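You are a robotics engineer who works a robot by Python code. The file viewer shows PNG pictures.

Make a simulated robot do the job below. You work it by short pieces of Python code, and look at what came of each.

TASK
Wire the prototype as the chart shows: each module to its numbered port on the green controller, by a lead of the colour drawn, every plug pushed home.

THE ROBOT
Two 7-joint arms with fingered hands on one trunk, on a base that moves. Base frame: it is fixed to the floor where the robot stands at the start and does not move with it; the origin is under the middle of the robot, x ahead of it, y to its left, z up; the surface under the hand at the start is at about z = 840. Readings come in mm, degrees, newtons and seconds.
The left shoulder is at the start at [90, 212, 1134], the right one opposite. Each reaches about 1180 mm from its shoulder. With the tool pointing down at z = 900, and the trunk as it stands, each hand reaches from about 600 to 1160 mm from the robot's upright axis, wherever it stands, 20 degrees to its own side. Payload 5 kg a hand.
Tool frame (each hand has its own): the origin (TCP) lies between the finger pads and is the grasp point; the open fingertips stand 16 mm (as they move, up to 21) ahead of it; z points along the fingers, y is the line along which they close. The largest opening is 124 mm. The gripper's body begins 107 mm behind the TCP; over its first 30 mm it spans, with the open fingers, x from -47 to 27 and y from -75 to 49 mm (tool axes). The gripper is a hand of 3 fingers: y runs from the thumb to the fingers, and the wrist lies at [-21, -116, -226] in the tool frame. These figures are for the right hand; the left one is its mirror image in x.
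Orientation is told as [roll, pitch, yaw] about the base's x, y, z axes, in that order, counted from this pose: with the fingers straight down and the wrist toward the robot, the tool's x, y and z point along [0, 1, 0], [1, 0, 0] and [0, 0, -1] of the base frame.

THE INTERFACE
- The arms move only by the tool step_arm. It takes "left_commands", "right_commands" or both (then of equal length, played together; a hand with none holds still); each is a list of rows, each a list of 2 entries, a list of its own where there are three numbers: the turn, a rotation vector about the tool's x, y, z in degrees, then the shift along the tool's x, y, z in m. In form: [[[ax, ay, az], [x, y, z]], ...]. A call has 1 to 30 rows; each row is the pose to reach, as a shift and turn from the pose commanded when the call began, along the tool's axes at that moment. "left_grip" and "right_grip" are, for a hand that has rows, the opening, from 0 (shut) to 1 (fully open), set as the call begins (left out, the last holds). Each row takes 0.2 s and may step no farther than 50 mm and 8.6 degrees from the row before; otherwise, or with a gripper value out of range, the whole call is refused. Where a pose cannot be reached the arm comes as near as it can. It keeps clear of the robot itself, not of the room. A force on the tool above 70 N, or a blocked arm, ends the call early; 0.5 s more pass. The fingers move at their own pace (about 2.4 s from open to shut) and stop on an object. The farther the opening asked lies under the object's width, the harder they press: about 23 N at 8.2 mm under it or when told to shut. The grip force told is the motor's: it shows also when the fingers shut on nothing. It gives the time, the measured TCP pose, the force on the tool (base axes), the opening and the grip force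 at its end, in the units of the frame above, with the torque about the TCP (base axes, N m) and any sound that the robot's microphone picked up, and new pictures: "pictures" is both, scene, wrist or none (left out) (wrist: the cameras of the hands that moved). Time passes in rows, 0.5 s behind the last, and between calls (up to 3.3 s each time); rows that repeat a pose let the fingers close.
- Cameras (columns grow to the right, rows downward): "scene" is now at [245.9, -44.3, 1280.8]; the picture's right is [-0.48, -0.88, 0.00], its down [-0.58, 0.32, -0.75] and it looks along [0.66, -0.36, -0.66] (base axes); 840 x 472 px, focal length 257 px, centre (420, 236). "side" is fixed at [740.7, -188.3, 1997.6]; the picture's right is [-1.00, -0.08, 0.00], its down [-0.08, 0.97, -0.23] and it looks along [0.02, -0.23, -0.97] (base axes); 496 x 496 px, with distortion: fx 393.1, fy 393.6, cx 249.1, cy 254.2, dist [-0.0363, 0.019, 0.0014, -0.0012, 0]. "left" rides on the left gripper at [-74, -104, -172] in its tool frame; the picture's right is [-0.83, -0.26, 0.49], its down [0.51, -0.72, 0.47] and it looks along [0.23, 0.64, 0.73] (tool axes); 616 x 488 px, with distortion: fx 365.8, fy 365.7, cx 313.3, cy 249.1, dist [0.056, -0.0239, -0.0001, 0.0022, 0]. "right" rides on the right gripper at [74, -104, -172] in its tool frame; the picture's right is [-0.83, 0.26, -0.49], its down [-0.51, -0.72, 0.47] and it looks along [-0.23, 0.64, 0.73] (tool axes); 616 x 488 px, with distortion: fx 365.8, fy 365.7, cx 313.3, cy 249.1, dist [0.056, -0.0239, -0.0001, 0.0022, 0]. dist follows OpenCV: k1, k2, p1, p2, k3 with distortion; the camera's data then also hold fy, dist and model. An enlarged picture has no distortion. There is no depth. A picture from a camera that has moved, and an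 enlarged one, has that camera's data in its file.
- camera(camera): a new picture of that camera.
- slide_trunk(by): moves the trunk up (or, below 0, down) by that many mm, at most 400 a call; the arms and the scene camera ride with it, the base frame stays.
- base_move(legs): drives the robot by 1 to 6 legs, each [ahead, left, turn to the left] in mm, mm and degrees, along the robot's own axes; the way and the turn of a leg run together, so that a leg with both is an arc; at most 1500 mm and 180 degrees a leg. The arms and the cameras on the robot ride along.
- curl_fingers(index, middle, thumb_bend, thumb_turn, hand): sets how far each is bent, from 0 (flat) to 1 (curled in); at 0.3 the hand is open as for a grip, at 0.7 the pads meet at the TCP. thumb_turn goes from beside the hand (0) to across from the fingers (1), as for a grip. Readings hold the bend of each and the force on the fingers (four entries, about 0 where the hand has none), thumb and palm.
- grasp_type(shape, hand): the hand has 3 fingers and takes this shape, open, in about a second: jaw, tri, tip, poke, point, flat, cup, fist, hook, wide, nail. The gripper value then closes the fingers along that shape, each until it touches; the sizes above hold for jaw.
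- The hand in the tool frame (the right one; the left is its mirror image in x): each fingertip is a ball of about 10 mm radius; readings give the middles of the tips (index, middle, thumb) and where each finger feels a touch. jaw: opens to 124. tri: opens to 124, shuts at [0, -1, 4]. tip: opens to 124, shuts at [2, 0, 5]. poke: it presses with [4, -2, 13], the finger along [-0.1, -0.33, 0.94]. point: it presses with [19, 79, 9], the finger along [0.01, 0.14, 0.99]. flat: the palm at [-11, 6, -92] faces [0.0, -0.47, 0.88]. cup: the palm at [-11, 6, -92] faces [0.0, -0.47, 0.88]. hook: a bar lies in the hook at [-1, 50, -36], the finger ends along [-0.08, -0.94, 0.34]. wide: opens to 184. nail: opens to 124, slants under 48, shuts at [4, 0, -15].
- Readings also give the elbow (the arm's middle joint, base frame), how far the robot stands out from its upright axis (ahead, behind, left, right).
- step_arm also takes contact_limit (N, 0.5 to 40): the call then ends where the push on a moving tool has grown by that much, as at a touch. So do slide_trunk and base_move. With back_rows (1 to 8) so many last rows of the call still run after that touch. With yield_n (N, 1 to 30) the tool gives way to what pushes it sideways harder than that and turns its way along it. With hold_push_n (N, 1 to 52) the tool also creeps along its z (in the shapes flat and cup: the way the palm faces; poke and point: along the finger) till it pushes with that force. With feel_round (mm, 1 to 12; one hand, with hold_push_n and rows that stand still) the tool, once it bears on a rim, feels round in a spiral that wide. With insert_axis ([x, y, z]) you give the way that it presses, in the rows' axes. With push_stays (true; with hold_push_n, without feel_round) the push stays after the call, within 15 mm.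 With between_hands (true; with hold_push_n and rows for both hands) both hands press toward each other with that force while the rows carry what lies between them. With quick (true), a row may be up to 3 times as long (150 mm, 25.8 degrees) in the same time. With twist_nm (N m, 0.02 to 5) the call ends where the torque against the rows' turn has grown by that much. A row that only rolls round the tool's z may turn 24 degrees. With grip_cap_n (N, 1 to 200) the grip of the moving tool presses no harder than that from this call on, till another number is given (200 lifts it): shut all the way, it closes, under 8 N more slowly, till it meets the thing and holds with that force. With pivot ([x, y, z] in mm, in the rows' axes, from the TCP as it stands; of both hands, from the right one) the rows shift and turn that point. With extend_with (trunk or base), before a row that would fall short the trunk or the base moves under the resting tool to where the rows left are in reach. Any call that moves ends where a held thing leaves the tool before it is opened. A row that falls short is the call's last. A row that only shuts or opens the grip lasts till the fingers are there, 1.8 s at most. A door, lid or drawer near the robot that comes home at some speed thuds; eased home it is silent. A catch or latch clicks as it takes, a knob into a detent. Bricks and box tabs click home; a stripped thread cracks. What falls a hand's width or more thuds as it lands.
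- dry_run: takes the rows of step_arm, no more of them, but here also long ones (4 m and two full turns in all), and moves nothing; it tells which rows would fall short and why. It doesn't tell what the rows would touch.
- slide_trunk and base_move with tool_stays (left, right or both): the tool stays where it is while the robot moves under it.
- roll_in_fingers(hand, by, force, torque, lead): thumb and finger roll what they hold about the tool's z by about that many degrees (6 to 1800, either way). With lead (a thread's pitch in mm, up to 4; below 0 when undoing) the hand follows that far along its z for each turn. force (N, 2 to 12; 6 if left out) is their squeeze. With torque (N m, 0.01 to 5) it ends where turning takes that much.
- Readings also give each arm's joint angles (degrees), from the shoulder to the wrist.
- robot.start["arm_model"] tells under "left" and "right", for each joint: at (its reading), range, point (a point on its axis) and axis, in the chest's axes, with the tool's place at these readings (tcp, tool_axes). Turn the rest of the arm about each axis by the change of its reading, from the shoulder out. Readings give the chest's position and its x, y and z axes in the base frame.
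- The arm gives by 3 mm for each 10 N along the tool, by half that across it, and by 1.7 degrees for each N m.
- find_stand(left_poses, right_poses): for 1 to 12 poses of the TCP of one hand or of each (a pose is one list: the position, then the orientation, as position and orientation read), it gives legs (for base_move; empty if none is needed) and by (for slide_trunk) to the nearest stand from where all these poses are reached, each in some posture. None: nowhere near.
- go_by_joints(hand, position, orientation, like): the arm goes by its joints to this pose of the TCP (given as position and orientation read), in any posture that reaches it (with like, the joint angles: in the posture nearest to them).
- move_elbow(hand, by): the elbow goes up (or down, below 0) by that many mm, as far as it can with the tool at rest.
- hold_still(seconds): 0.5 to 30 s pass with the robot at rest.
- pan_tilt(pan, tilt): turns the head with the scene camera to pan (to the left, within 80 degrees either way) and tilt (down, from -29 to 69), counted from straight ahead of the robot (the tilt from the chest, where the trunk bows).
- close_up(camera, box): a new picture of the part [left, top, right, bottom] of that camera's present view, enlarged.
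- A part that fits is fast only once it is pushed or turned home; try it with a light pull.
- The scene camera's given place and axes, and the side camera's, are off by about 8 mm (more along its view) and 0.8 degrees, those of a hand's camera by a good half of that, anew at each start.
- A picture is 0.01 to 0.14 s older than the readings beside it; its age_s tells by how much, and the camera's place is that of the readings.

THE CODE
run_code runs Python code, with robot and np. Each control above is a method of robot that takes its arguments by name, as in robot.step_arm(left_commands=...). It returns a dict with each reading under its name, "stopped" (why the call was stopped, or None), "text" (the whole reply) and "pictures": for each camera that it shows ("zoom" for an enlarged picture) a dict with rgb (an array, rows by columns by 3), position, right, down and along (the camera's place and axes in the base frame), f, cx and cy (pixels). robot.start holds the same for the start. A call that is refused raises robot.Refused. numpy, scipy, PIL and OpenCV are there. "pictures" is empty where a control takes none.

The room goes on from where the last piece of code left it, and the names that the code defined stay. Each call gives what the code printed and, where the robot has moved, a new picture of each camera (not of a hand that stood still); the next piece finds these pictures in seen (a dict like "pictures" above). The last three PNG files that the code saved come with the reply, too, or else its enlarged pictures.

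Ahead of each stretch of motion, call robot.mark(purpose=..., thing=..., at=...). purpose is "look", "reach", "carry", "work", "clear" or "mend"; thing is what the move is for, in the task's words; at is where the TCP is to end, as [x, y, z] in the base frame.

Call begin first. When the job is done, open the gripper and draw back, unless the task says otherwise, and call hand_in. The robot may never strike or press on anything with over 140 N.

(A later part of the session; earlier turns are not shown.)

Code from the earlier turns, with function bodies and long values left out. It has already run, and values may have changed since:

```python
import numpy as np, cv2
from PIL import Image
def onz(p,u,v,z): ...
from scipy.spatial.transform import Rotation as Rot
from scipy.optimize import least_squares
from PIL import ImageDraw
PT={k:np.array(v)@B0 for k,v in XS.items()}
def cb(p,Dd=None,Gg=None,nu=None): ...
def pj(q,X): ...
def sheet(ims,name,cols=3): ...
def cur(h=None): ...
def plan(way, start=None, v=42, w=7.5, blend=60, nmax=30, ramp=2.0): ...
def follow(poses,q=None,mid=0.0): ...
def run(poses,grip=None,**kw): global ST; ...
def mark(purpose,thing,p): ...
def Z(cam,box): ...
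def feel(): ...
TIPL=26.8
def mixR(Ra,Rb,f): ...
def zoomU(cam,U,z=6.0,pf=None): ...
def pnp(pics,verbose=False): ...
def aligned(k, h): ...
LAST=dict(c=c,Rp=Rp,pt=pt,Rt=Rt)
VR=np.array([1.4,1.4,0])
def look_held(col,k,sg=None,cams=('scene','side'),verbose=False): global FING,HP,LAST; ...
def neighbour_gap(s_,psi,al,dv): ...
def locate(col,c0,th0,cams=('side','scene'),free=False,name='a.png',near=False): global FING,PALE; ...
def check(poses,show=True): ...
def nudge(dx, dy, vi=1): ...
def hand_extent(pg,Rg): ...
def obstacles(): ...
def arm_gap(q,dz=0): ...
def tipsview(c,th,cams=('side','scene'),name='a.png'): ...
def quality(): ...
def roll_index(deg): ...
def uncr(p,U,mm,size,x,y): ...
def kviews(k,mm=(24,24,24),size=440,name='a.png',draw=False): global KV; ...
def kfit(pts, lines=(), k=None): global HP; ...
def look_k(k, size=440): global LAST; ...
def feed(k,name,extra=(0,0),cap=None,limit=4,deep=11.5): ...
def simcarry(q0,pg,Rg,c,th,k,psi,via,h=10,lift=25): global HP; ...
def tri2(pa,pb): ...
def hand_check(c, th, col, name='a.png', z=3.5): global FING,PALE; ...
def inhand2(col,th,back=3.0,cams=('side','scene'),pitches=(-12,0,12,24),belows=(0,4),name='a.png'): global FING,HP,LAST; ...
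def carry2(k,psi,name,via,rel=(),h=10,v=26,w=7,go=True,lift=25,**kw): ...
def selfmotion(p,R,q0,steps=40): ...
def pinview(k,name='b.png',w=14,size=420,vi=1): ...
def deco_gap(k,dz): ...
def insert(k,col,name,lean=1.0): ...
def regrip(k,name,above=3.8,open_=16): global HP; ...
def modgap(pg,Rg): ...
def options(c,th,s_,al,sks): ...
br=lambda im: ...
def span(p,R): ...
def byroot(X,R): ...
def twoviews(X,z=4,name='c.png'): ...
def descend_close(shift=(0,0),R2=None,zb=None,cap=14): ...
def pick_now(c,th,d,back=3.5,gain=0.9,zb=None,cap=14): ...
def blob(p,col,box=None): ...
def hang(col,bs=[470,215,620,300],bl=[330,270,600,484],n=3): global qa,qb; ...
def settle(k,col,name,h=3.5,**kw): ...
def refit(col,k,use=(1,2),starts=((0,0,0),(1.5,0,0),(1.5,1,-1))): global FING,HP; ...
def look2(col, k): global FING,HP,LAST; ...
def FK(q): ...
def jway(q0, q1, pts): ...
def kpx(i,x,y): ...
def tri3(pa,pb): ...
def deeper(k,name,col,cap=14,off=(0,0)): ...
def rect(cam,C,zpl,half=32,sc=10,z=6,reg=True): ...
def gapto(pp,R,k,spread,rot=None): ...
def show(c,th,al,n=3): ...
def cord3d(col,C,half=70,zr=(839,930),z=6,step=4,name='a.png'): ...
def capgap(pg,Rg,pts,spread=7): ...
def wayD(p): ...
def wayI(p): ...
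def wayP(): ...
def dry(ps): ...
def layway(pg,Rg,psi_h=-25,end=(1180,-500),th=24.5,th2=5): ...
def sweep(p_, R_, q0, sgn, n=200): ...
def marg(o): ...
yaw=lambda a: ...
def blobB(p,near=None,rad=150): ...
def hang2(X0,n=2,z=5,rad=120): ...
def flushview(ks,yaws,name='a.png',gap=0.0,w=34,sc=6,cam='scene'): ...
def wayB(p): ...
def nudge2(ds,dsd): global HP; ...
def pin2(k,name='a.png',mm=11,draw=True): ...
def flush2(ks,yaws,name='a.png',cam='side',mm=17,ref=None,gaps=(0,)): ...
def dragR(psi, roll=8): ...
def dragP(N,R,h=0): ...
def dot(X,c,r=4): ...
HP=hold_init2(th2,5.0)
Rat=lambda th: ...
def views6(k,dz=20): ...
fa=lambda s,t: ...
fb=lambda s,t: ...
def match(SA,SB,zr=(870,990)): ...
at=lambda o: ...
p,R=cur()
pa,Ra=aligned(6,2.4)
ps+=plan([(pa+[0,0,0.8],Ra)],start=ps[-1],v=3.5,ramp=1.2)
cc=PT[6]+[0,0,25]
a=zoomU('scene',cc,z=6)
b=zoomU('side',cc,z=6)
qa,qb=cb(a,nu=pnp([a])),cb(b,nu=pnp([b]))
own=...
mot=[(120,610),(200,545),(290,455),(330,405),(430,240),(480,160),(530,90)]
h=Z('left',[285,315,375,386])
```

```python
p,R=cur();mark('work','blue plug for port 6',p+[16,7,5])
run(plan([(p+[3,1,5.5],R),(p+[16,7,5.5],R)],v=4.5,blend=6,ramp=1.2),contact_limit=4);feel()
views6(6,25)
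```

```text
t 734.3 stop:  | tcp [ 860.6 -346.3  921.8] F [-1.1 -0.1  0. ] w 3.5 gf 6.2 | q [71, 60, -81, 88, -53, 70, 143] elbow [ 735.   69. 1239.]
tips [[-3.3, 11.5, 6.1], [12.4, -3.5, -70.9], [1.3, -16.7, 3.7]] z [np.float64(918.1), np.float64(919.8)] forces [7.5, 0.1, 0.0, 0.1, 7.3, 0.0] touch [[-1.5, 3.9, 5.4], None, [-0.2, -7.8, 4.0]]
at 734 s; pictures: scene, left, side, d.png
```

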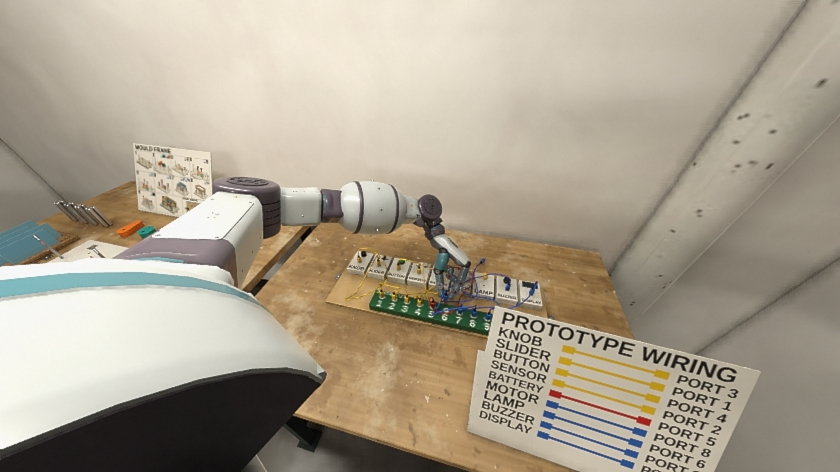

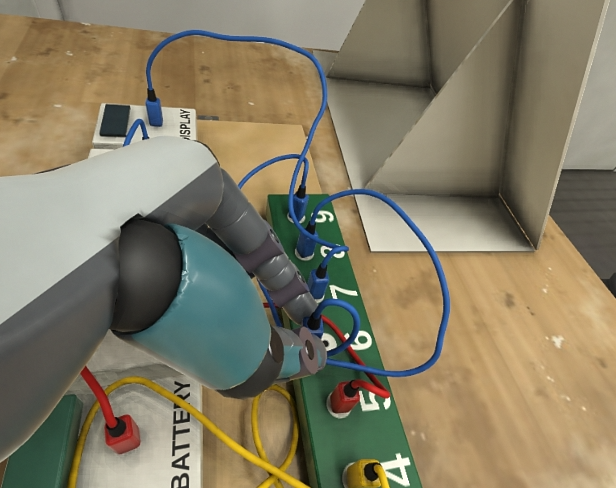

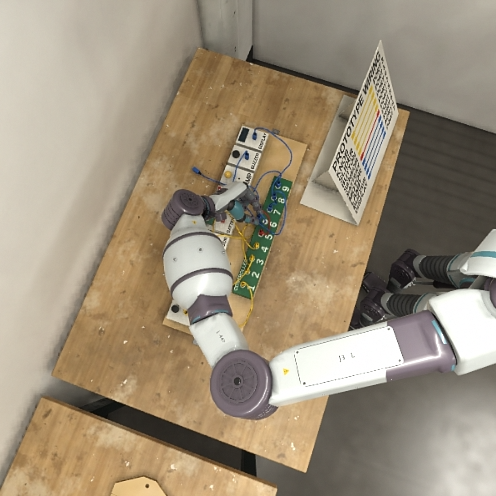

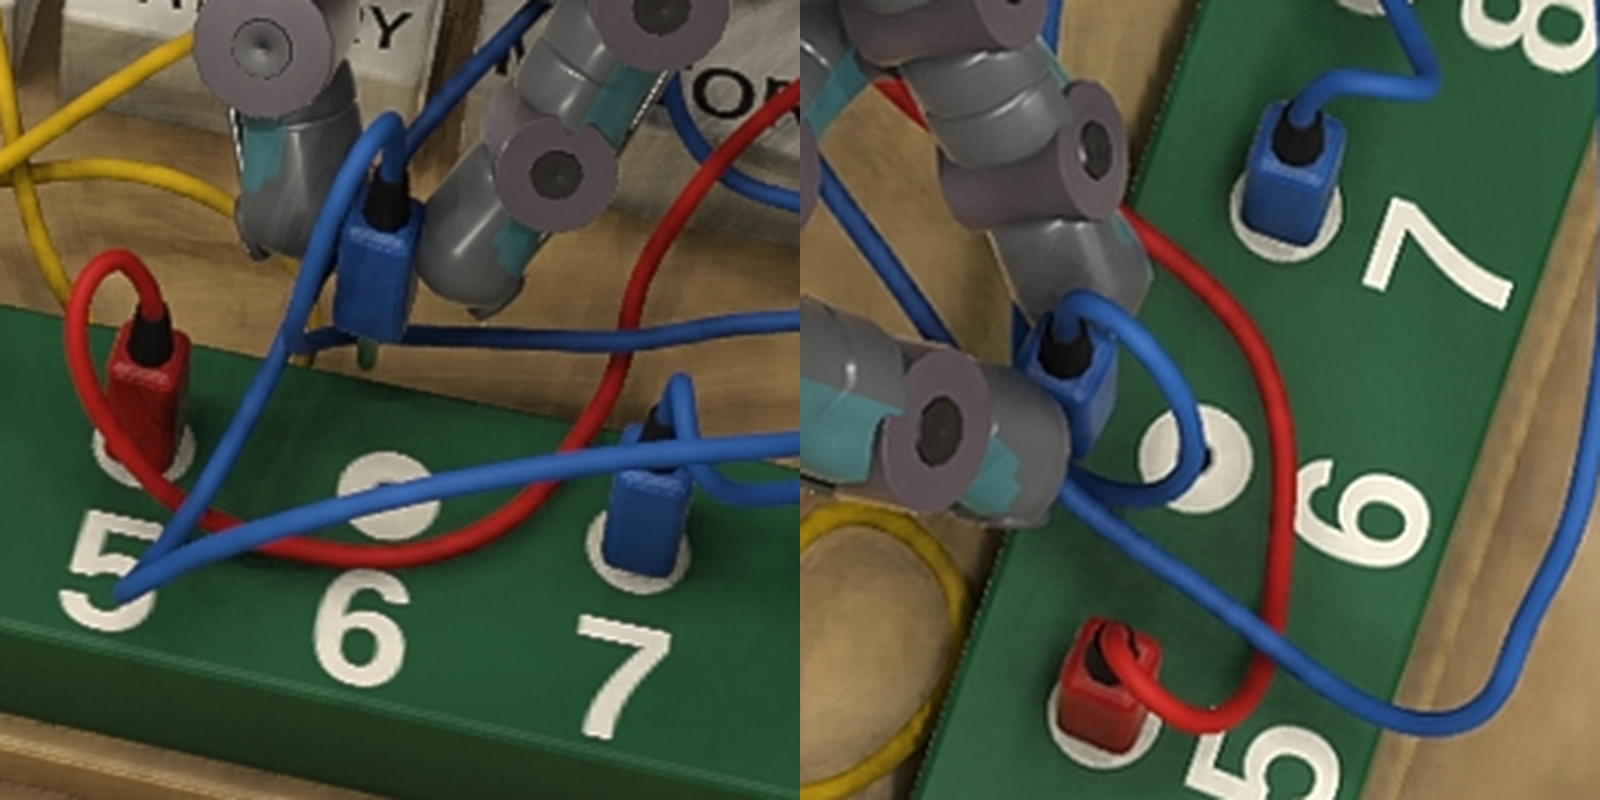

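```python
p,R=cur();RI=R.copy();PI=p.copy()
ax=np.cross([0,0,-1.],[-0.85,-0.5,0]);ax/=np.linalg.norm(ax)
R2=yaw(8)@Rot.from_rotvec(np.radians(28)*ax).as_matrix()@R
print('pin dir',R2@HP[1][:,0])
pe=p+[36,6,62]
ps=plan([(p+[4,0,22],mixR(R,R2,0.15)),(pe,R2)],v=12,w=5,blend=20,ramp=2);r=check(ps);print(min(arm_gap(a[4])[0] for a in follow(ps)))
if 'every row is in reach' in r['text']:
    mark('mend','blue plug for port 6',pe);run(ps);feel()
def viewsat(cc,wa=130,wb=115):
    global qa,qb,fa,fb
    a=zoomU('scene',cc,z=6);b=zoomU('side',cc,z=6);qa,qb=cb(a),cb(b)
    x,y=pj(qa,cc)[0][0];X,Y=pj(qb,cc)[0][0]
    fa=lambda s,t:(int(x-wa)+s*2*wa/800-0.35,int(y-wa)+t*2*wa/800-0.35);fb=lambda s,t:(int(X-wb)+(s-800)*2*wb/800-0.35,int(Y-wb)+t*2*wb/800-0.35)
    sheet([Image.fromarray(a['rgb']).crop((int(x-wa),int(y-wa),int(x-wa)+2*wa,int(y-wa)+2*wa)).resize((800,800),Image.LANCZOS),Image.fromarray(b['rgb']).crop((int(X-wb),int(Y-wb),int(X-wb)+2*wb,int(Y-wb)+2*wb)).resize((800,800),Image.LANCZOS)],'d.png',2)
viewsat(cur()[0]+[-5,-15,-35],170,170)
```

```text
pin dir [-0.37 -0.27 -0.89]
9 rows; model ok True margin 29 arm clr(chart,table,wall) [300. 107. 150.] hand clr [206.  31. 150.] end q [ 66.  57. -75.  72. -27.  84. 139.] elbow [ 739.   53. 1204.]
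dry: every row is in reach
98
t 736.6 stop:  | tcp [ 893.6 -340.7  985.2] F [-0.6 -0.6  0.5] w 4.5 gf 5.8 | q [65, 57, -75, 72, -28, 84, 139] elbow [ 738.   51. 1204.]
tips [[-3.3, 11.5, 6.1], [12.0, -2.9, -71.8], [1.3, -16.7, 3.7]] z [np.float64(987.1), np.float64(980.3)] forces [7.6, 0.0, 0.0, 0.1, 7.6, 0.0] touch [[-1.6, 3.5, 4.8], None, [0.5, -8.2, 3.8]]
at 737 s; pictures: scene, left, side, d.png
```

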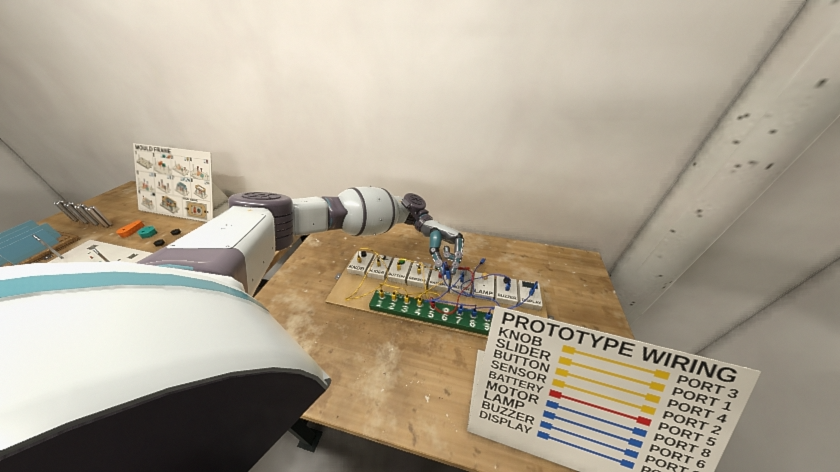

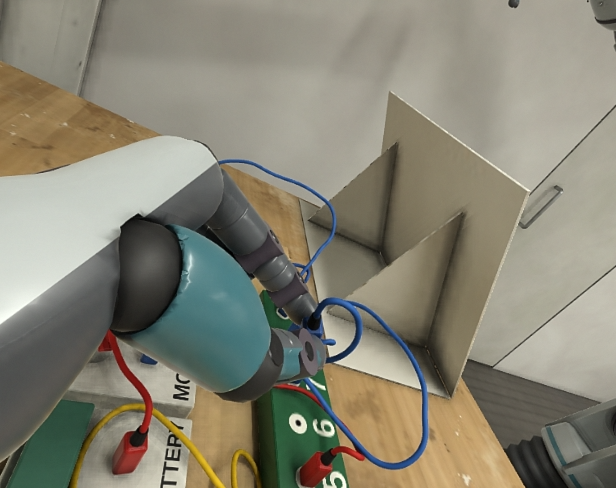

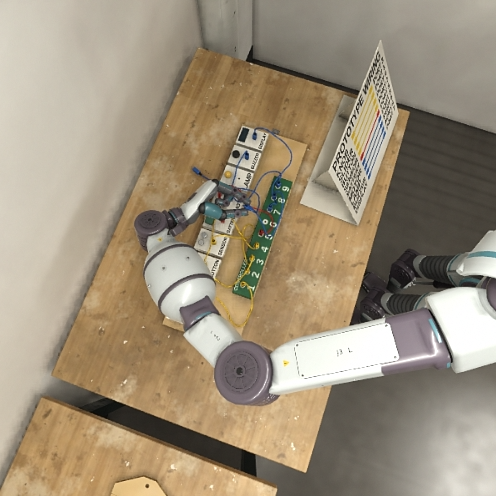

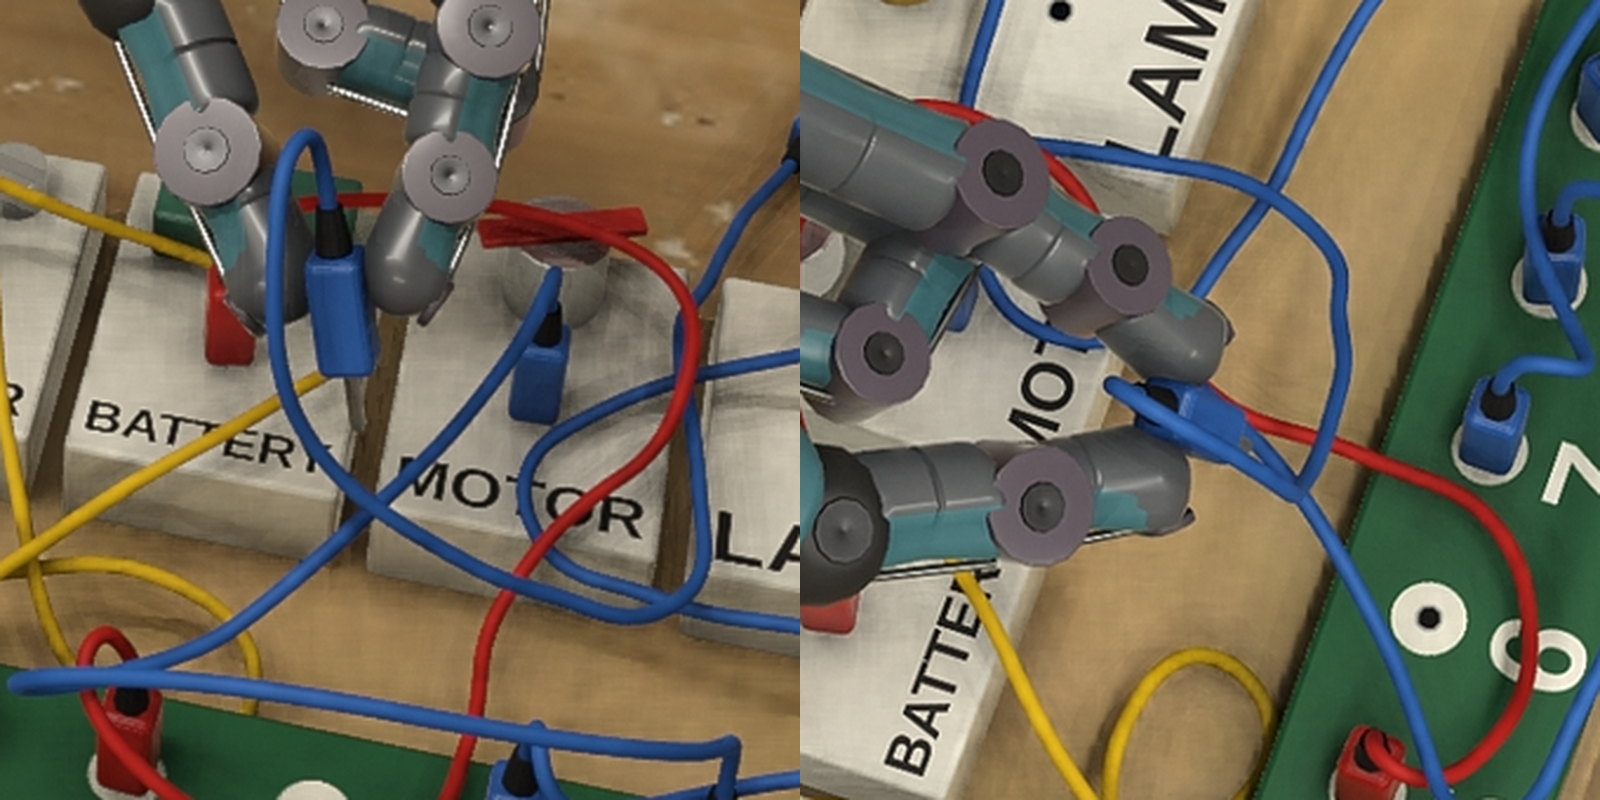

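```python
p,R=cur();c=p+VR+R@HP[0];print('plug',(c-PT[6]).round(0),'tip',(c+TIPL*R@HP[1][:,0]-PT[6]).round(0))
own=[(325,200),(310,135),(285,170),(272,260),(278,370),(310,440),(370,505),(450,560),(530,595),(610,615),(680,605),(703,550),(695,450),(682,340),(705,285),(745,210),(785,170)]
match(own,[(1112,383),(1180,425),(1250,470),(1295,495),(1320,460),(1340,380),(1335,270),(1280,200),(1200,165),(1120,155),(1045,147)],zr=(860,1030))
print('motor');mot=[(20,685),(150,665),(240,620),(340,540),(420,460),(500,370),(550,280)]
match(mot,[(1435,780),(1400,680),(1360,590),(1310,510),(1260,450)],zr=(860,1030))
cf,thf=locate('B',np.array([1097,-448,848.]),-22,cams=('side','scene'),name='b.png',free=True)
```

```text
plug [ 49.  11. 104.] tip [39.  4. 80.]
(1112, 383) []
(1180, 425) [[62.0, -19.0, 11.0], [62.0, -19.0, 12.0], [47.0, 24.0, 139.0]]
(1250, 470) [[41.0, -1.0, 52.0], [41.0, -1.0, 53.0], [33.0, 23.0, 123.0]]
(1295, 495) [[27.0, 12.0, 86.0], [27.0, 13.0, 88.0], [27.0, 13.0, 89.0], [27.0, 14.0, 91.0], [27.0, 15.0, 93.0], [26.0, 15.0, 95.0], [26.0, 16.0, 96.0], [26.0, 16.0, 98.0], [26.0, 17.0, 100.0], [26.0, 17.0, 101.0], [26.0, 18.0, 103.0], [25.0, 19.0, 105.0], [25.0, 19.0, 107.0]]
(1320, 460) [[26.0, -2.0, 70.0], [26.0, -1.0, 71.0], [20.0, 21.0, 136.0], [20.0, 21.0, 137.0], [20.0, 22.0, 138.0]]
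(1340, 380) [[30.0, -26.0, 51.0]]
(1335, 270) [[41.0, -55.0, 33.0]]
(1280, 200) [[58.0, -69.0, 25.0]]
(1200, 165) [[76.0, -71.0, 25.0], [76.0, -70.0, 26.0], [76.0, -70.0, 27.0], [76.0, -69.0, 29.0]]
(1120, 155) [[93.0, -69.0, 21.0], [93.0, -68.0, 22.0], [93.0, -68.0, 23.0], [93.0, -67.0, 24.0], [93.0, -67.0, 25.0]]
(1045, 147) [[110.0, -68.0, 15.0], [110.0, -67.0, 17.0], [109.0, -66.0, 18.0], [109.0, -66.0, 20.0], [109.0, -65.0, 22.0]]
motor
(1435, 780) [[-16.0, 49.0, 53.0]]
(1400, 680) [[-2.0, 30.0, 50.0]]
(1360, 590) [[11.0, 16.0, 53.0]]
(1310, 510) [[26.0, 4.0, 56.0]]
(1260, 450) [[40.0, -4.0, 58.0]]
plug at [1096.4 -447.3  847.7] th -23.2 change [-0.6  0.7 -0.3 -1.2 -5.   6.9]
at 737 s; pictures: b.png
```

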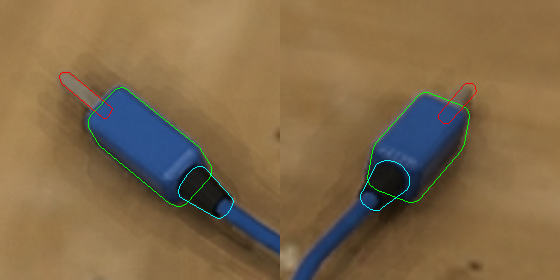

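```python
P6=np.array([843.2,-354.1,911.3]);p,R=cur()
ps=plan([(P6+[31,-9,60],mixR(R,RI,0.75)),(P6+[24,-9,38],RI),(P6+[15,-3,12],RI)],v=8,w=4.5,blend=16,ramp=2);r=check(ps)
mark('carry','blue plug for port 6',P6+[0,0,3]);run(ps,contact_limit=4);feel()
views6(6,25)
```

```text
14 rows; model ok True margin 26 arm clr(chart,table,wall) [291. 112. 153.] hand clr [197.  29. 153.] end q [ 71.  60. -81.  88. -54.  69. 144.] elbow [ 740.   67. 1234.]
dry: every row is in reach
t 740.8 stop:  | tcp [ 862.6 -358.   922.8] F [ 0.5 -0.6 -0.2] w 3.4 gf 6.0 | q [71, 59, -81, 88, -54, 70, 144] elbow [ 737.   63. 1232.]
tips [[-3.3, 11.5, 6.1], [12.0, -2.9, -71.8], [1.3, -16.7, 3.7]] z [np.float64(919.2), np.float64(920.7)] forces [8.1, 0.0, 0.1, 0.0, 8.1, 0.0] touch [[-2.2, 4.5, 5.3], None, [0.7, -7.8, 3.9]]
at 741 s; pictures: scene, left, side, d.png
```

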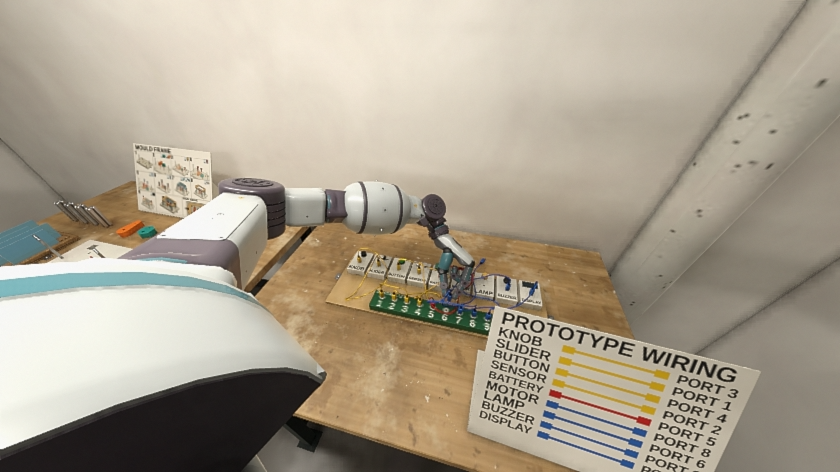

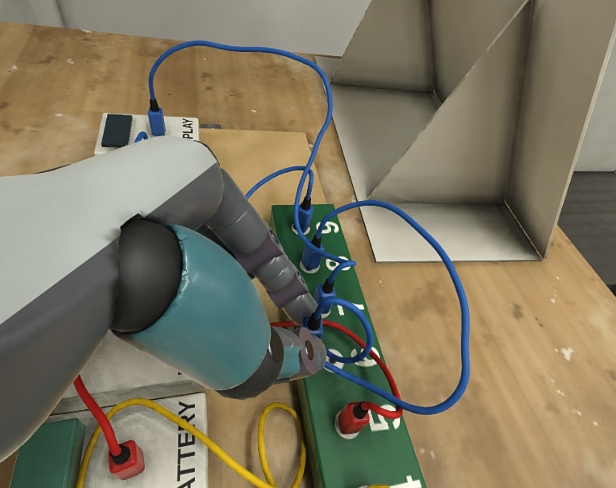

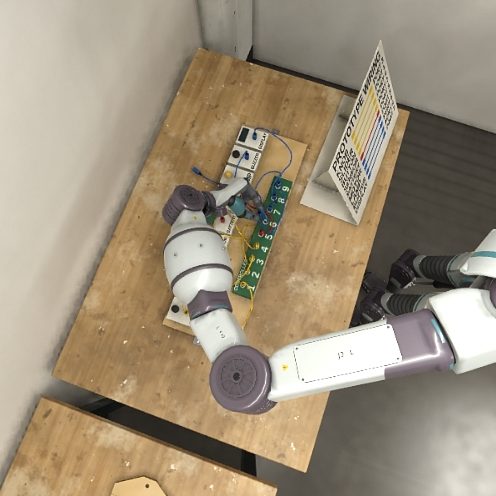

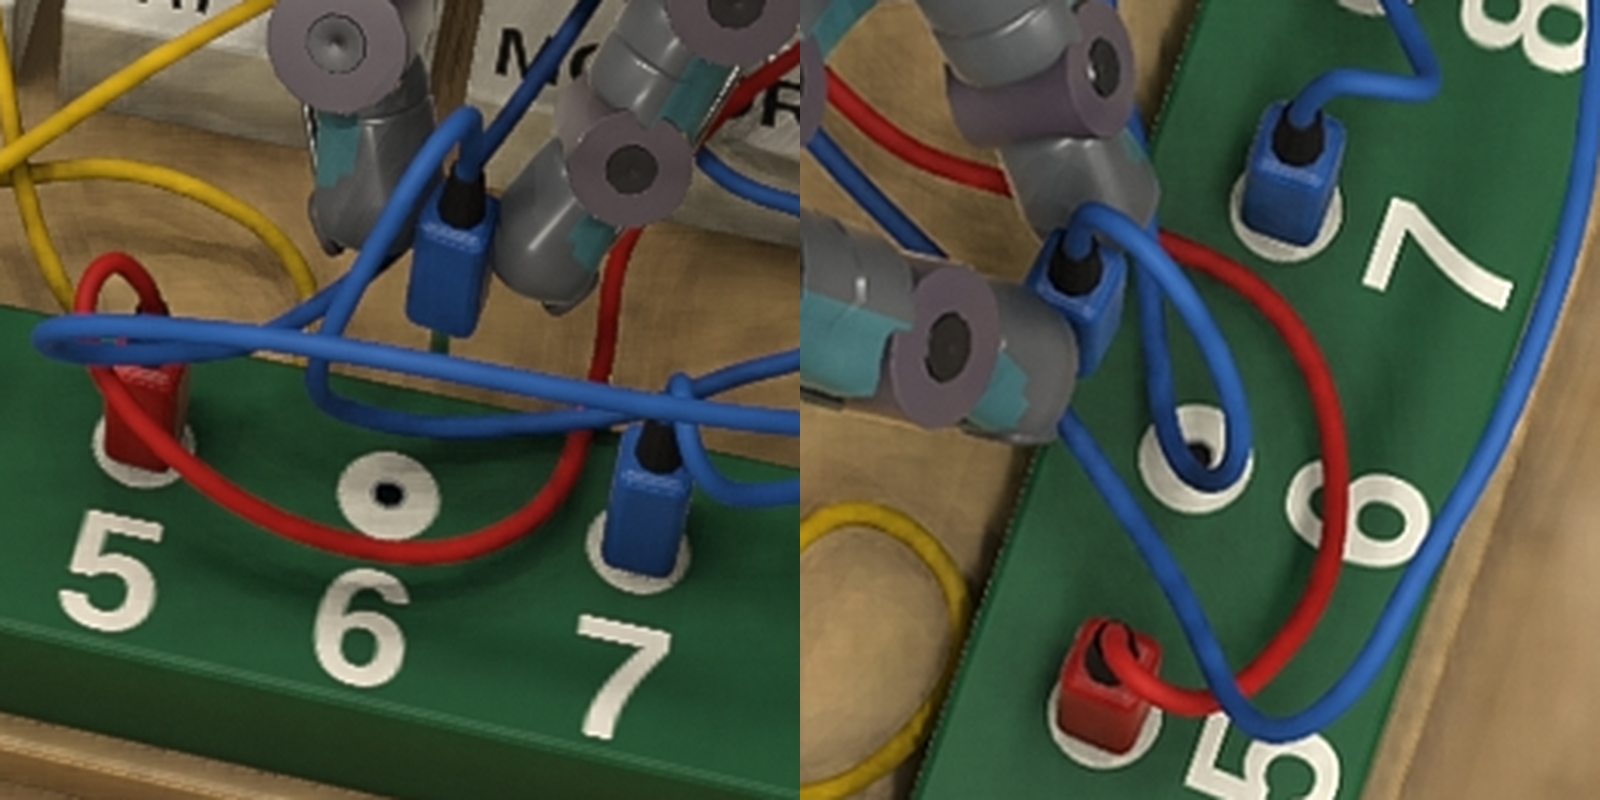

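```python
tip=look_held('B',6)
p,R=cur();print((p-P6).round(1))
ps=plan([(P6+[14,-1,3.0],RI),(P6+[-9,-5,2.5],RI)],v=4.5,w=3,blend=8,ramp=1.3);ps+=plan([(P6+[0,0,2.8],RI)],start=ps[-1],v=3.5,ramp=1.2)
mark('carry','blue plug for port 6',P6+[0,0,3]);run(ps,contact_limit=4);feel()
tip=look_held('B',6);pinview(6);views6(6,25)
```

```text
fit change [ 0.2 -0.5 -0.  -1.6  0.2 -0.9] | tip-socket [20.75 -3.23 11.19] | tilt u,v deg [0.4 1.7] | rel pinch [5.1 0.7 3.4] | vis-read [1.7 0.2 0. ]
[19.4 -3.9 11.5]
t 744.4 stop:  | tcp [ 842.1 -354.8  912.5] F [-1.4  0.   2.4] w 1.1 gf 11.8 | q [70, 61, -82, 91, -54, 67, 144] elbow [ 738.   76. 1234.]
tips [[-3.7, 10.1, 6.1], [12.0, -2.9, -71.8], [2.1, -15.2, 5.0]] z [np.float64(909.2), np.float64(908.9)] forces [11.2, 0.1, 0.0, 0.1, 10.7, 0.0] touch [[-1.7, 3.0, 5.3], None, [0.0, -9.3, 4.5]]
fit change [ 0.6 -0.3 -0.6  3.7  8.8 -0.1] | tip-socket [2.66 1.38 3.48] | tilt u,v deg [8.9 1.5] | rel pinch [4.6 0.6 3.2] | vis-read [-0.6  1.4  2.9]
px per mm 15.2
at 744 s; pictures: scene, left, side, a.png, b.png, d.png
```

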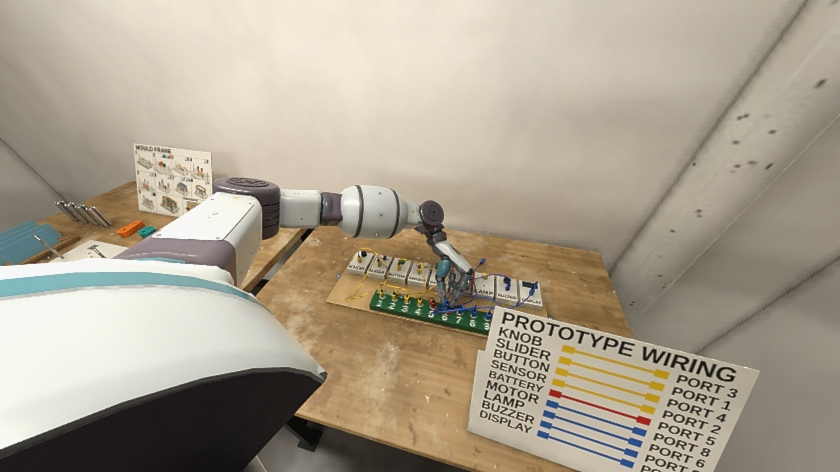

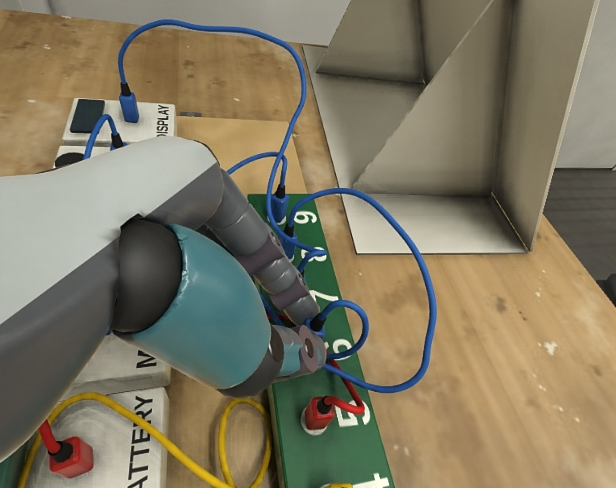

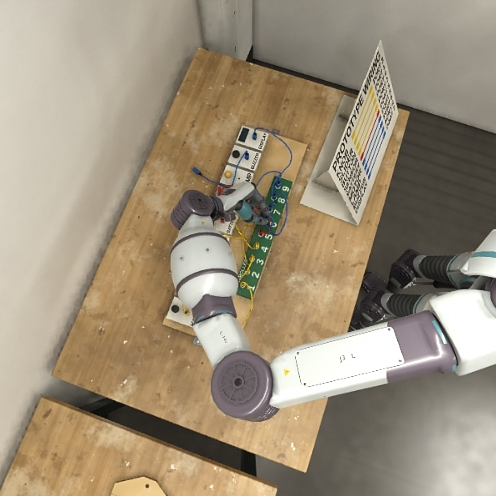

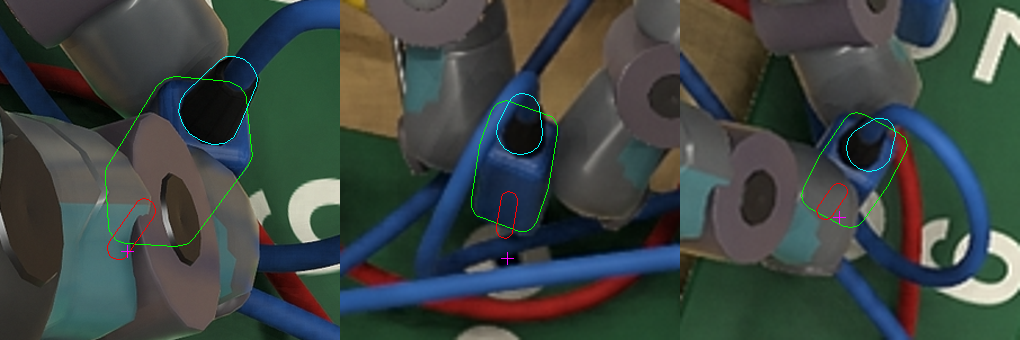

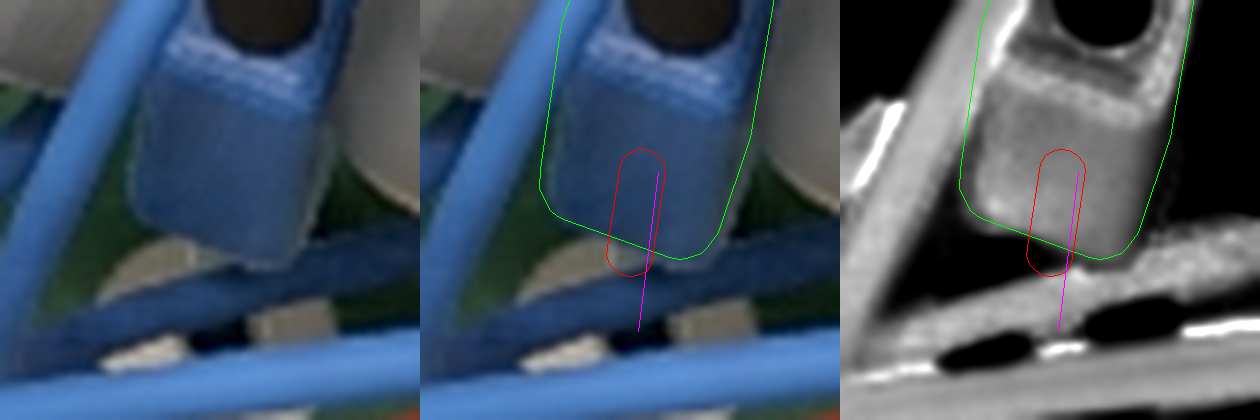

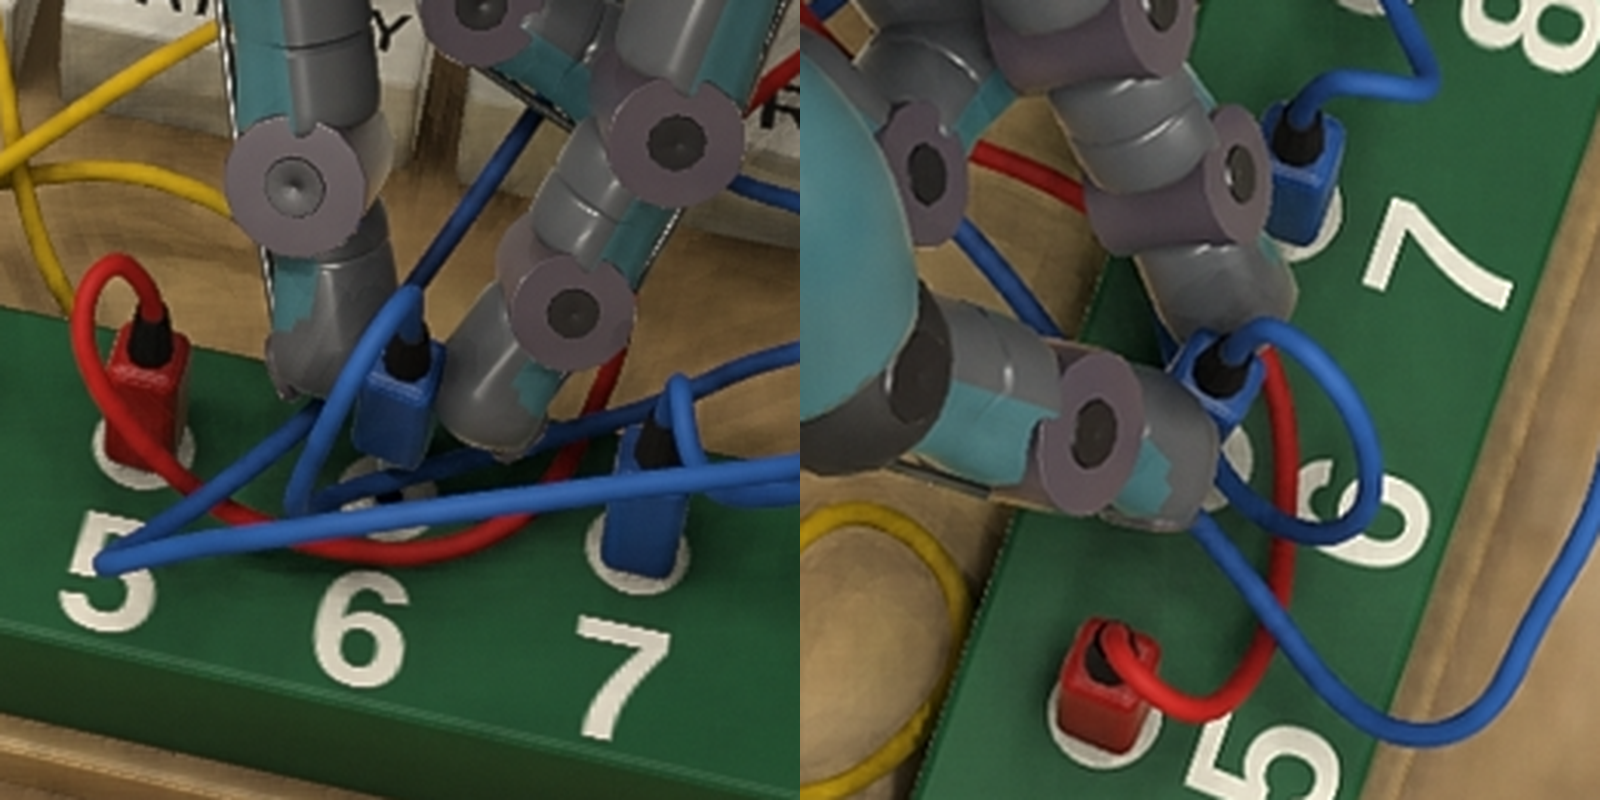

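```python
tip=look_held('B',6);tip=look_held('B',6)
h=Z('left',[265,280,375,367]);Image.fromarray(np.clip((h['rgb']/255.)**0.7*280,0,255).astype(np.uint8)).save('b.png')
print(np.degrees(np.arctan2(HP[1][0,0],HP[1][2,0])),HP[1].round(2))
for al in(57,45):print(al,[(psi,round(neighbour_gap(1,psi,al,40),1),round(neighbour_gap(1,psi,al,-40),1)) for psi in(-65,-72,-80,-88,-95,-102)])
```

```text
fit change [-0.1 -0.1  0.1  6.4 -0.5 -0.1] | tip-socket [2.31 1.56 3.53] | tilt u,v deg [8.5 1.7] | rel pinch [4.6 0.9 3.2] | vis-read [-0.6  1.4  2.9]
fit change [-0.1 -0.1 -0.   0.  -0.1 -0.1] | tip-socket [2.3  1.68 3.62] | tilt u,v deg [8.4 1.8] | rel pinch [4.5 0.8 3.2] | vis-read [-0.6  1.4  2.9]
48.50416997321569 [[ 0.75 -0.23 -0.62]
 [ 0.07  0.96 -0.26]
 [ 0.66  0.15  0.74]]
57 [(-65, np.float64(-7.4), np.float64(13.2)), (-72, np.float64(-4.5), np.float64(10.8)), (-80, np.float64(-1.6), np.float64(8.0)), (-88, np.float64(1.3), np.float64(5.4)), (-95, np.float64(4.3), np.float64(3.5)), (-102, np.float64(7.5), np.float64(1.7))]
45 [(-65, np.float64(-7.8), np.float64(13.3)), (-72, np.float64(-4.5), np.float64(12.1)), (-80, np.float64(-1.0), np.float64(10.0)), (-88, np.float64(2.8), np.float64(6.8)), (-95, np.float64(6.4), np.float64(4.2)), (-102, np.float64(10.0), np.float64(1.9))]
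at 744 s; pictures: a.png, b.png
```

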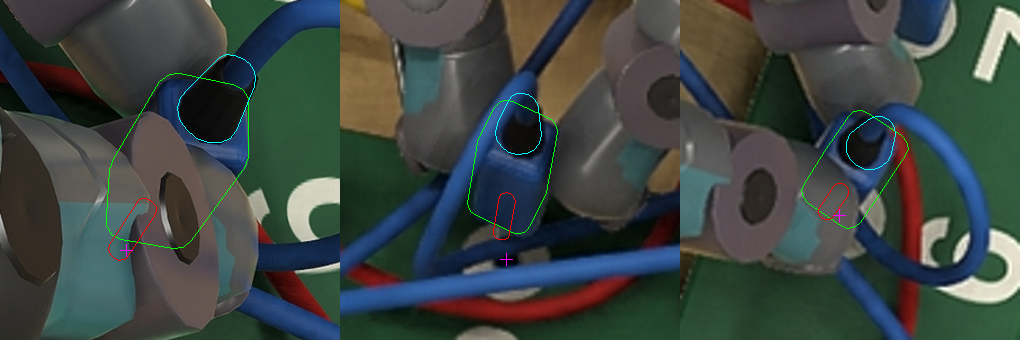

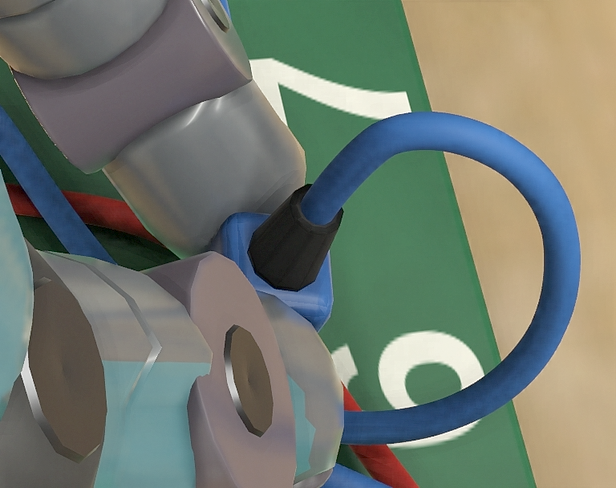

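```python
def pose_tip(k,o,dpsi=0,f=1.0):
    p,R=cur();c,Rp=LAST['c'],LAST['Rp'];tip=c+TIPL*Rp[:,0];ax=np.cross(Rp[:,0],[0,0,-1.]);dR=yaw(dpsi)@Rot.from_rotvec(f*ax/np.linalg.norm(ax)*np.arcsin(np.linalg.norm(ax))).as_matrix()
    return p+(PT[k]+np.array(o,float)+dR@(LAST['pt']-tip)-LAST['pt']),dR@R
p,R=cur();w1=pose_tip(6,[6,3,7],3,0.3);w2=pose_tip(6,[7,2,7],22,1.0)
ps=plan([w1,w2],v=4,w=4.5,blend=8,ramp=1.5);r=check(ps);print(w2[0].round(1),marg(follow(ps)))
if 'every row is in reach' in r['text']:
    mark('carry','blue plug for port 6',pose_tip(6,[0,0,3],22)[0]);run(ps,contact_limit=4,grip_cap_n=9);feel()
    tip=look_held('B',6);pinview(6);views6(6,25)
```

```text
8 rows; model ok True margin 21 arm clr(chart,table,wall) [285. 104. 227.] hand clr [183.  16. 228.] end q [ 64.  66. -80.  92. -43.  54. 151.] elbow [ 702.  116. 1237.]
dry: every row is in reach
[ 852.3 -350.2  915.2] [100, 81, 65, 52, 111, 48, 21]
t 746.5 stop:  | tcp [ 850.8 -350.5  917.2] F [-0.2  0.3  0.6] w 0.5 gf 3.9 | q [64, 67, -80, 93, -44, 54, 151] elbow [ 700.  117. 1235.]
tips [[-4.1, 9.7, 6.2], [10.9, -4.2, -67.9], [2.1, -15.2, 5.0]] z [np.float64(915.4), np.float64(913.5)] forces [6.2, 0.0, 0.0, 0.0, 6.1, 0.0] touch [[-2.7, 3.1, 5.0], None, [0.3, -9.1, 4.5]]
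fit change [ 2.5  1.8  1.9 -5.3 -3.7 -1. ] | tip-socket [4.75 2.   2.9 ] | tilt u,v deg [-3.6  0.3] | rel pinch [7.4 2.5 4.7] | vis-read [ 2.   3.6 -0.8]
px per mm 15.2
at 747 s; pictures: scene, left, side, a.png, b.png, d.png
```

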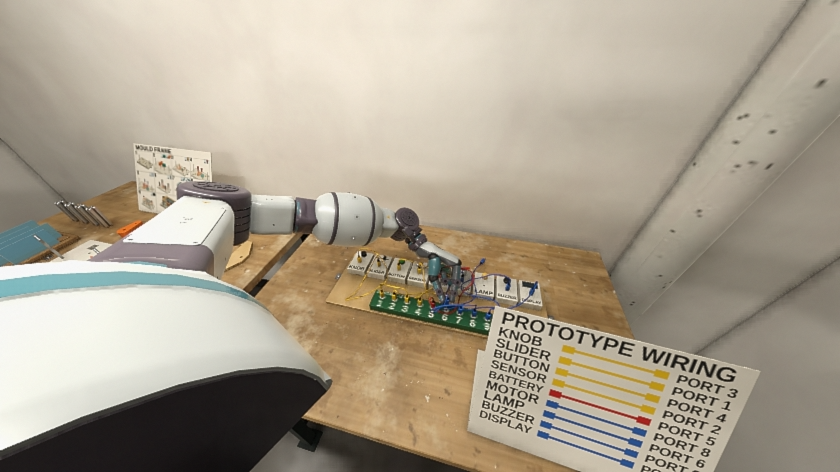

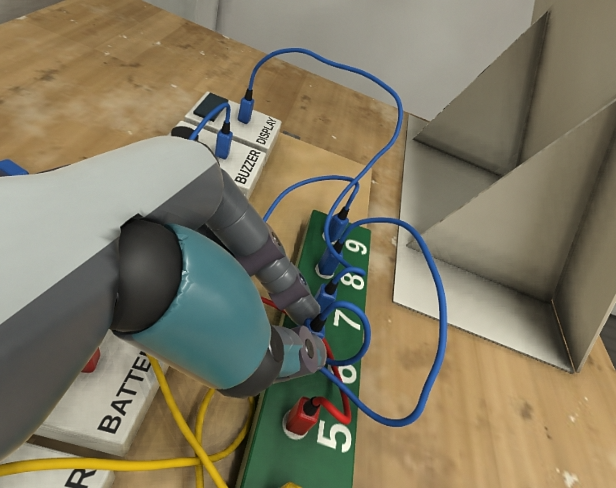

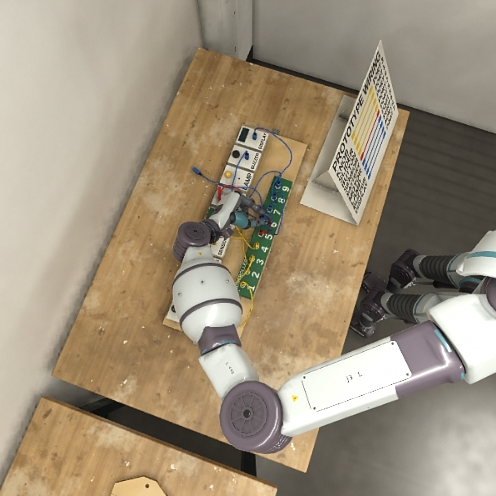

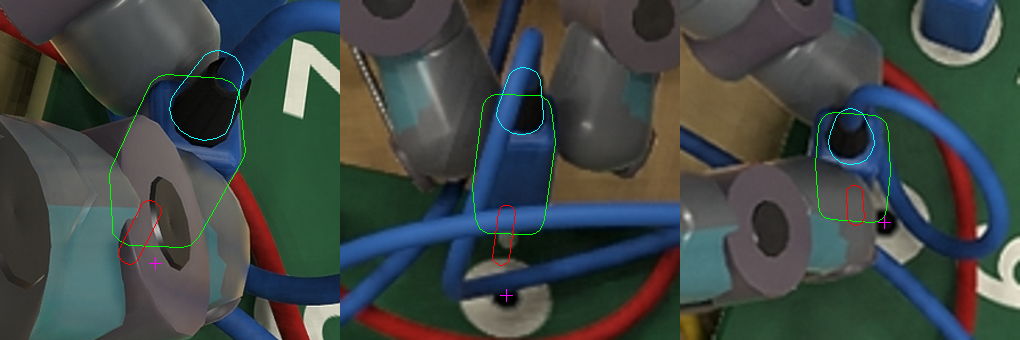

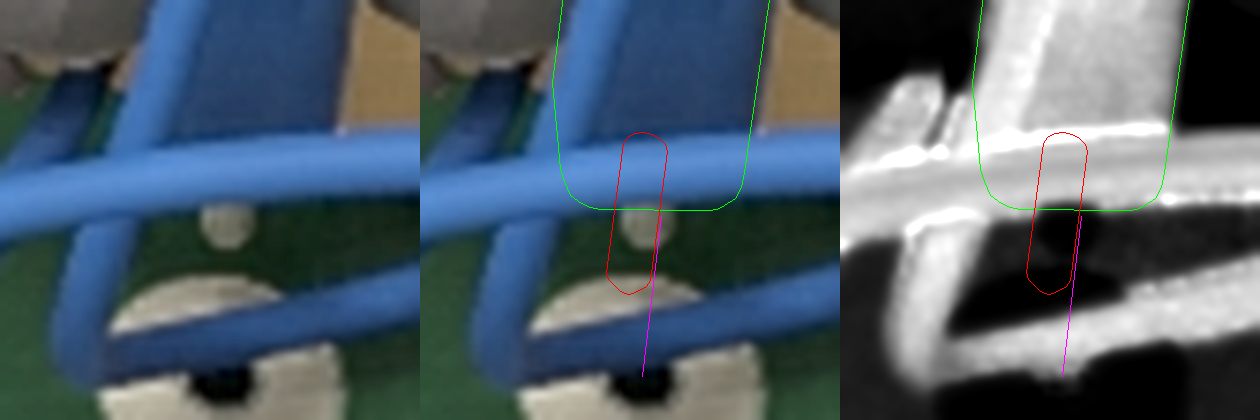

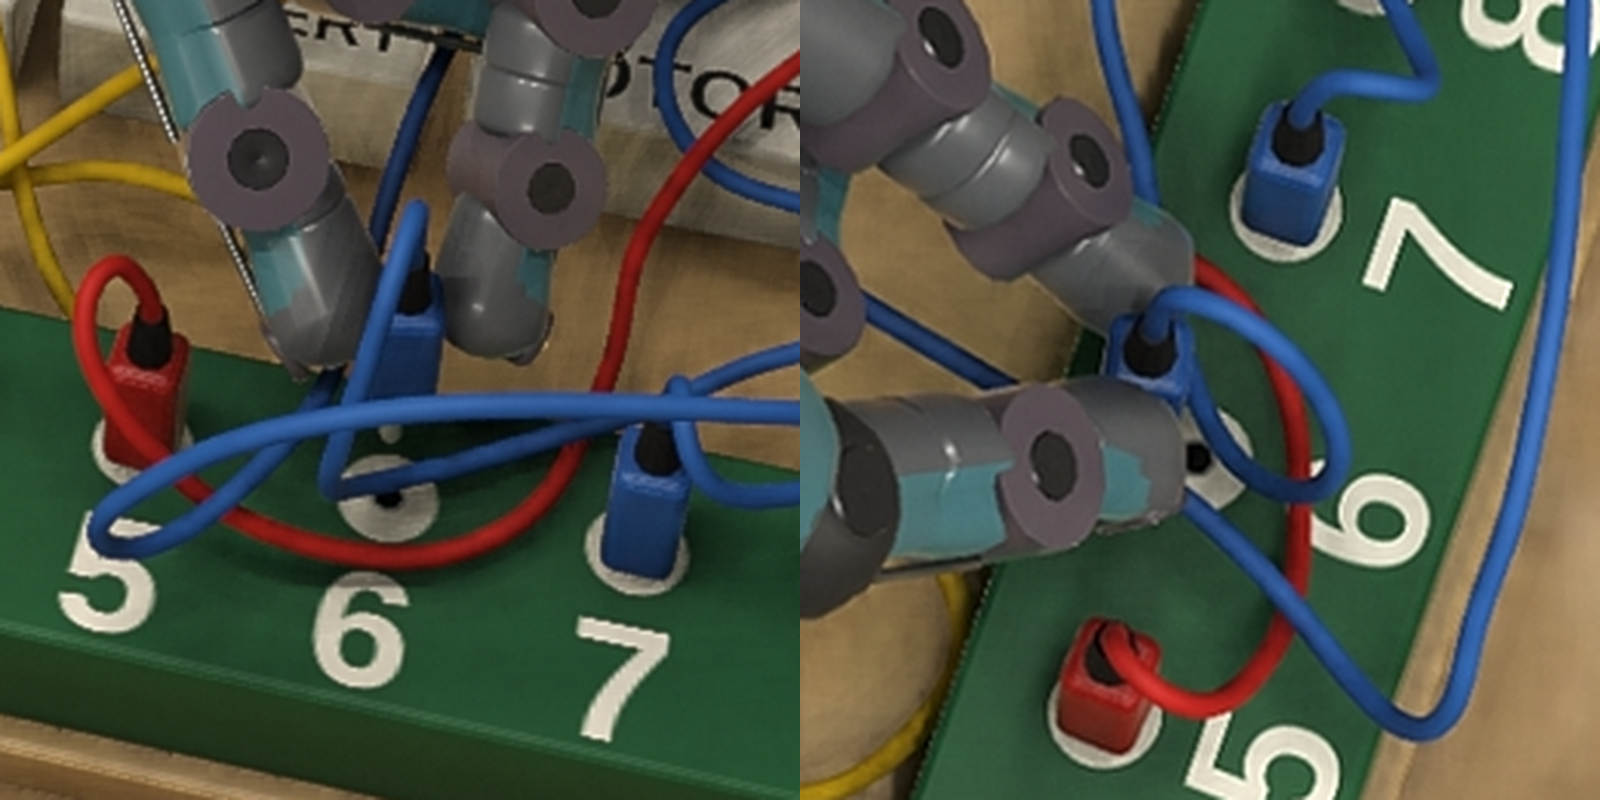

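```python
def fine(k,dz=16,wa=42,wb=42,gam=0.75):
    global qa,qb,fa,fb,ga,gb
    cc=PT[k]+[0,0,dz];As=[zoomU('scene',cc,z=6) for i in range(3)];Bs=[zoomU('side',cc,z=6) for i in range(3)]
    qa,qb=cb(As[0],nu=pnp([As[0]])),cb(Bs[0],nu=pnp([Bs[0]]))
    x,y=pj(qa,cc)[0][0].astype(int);X,Y=pj(qb,cc)[0][0].astype(int);sa,sb=800/2/wa,800/2/wb
    fa=lambda s,t:(x-wa+(s+0.5)/sa-0.5,y-wa+(t+0.5)/sa-0.5);fb=lambda s,t:(X-wb+(s-800+0.5)/sb-0.5,Y-wb+(t+0.5)/sb-0.5)
    ga=lambda P:(pj(qa,P)[0]-[x-wa,y-wa]+0.5)*sa-0.5;gb=lambda P:(pj(qb,P)[0]-[X-wb,Y-wb]+0.5)*sb-0.5+[800,0]
    mk=lambda L,x,y,w:Image.fromarray(np.clip((np.mean([l['rgb'] for l in L],0)/255.)**gam*285,0,255).astype(np.uint8)).crop((x-w,y-w,x+w,y+w)).resize((800,800),Image.LANCZOS)
    S=Image.new('RGB',(1600,800));S.paste(mk(As,x,y,wa),(0,0));S.paste(mk(Bs,X,Y,wb),(800,0));S.save('raw.png');d=ImageDraw.Draw(S)
    for g in(ga,gb):
        for h_ in(0,10,20,30,40,50):
            s,t=g(PT[k]+[0,0,h_])[0];d.line([(s-4,t),(s+4,t)],fill=(255,0,255));d.line([(s,t-4),(s,t+4)],fill=(255,0,255))
    S.save('d.png')
def tri(k,sa_,sb_):
    s=least_squares(lambda X:np.r_[ga(X)[0]-sa_,gb(X)[0]-sb_],PT[k]+[0,0,10.]);return (s.x-PT[k]).round(2),s.fun.round(0)
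fine(6,22,46,42)
```

```text
at 747 s; pictures: raw.png, d.png
```

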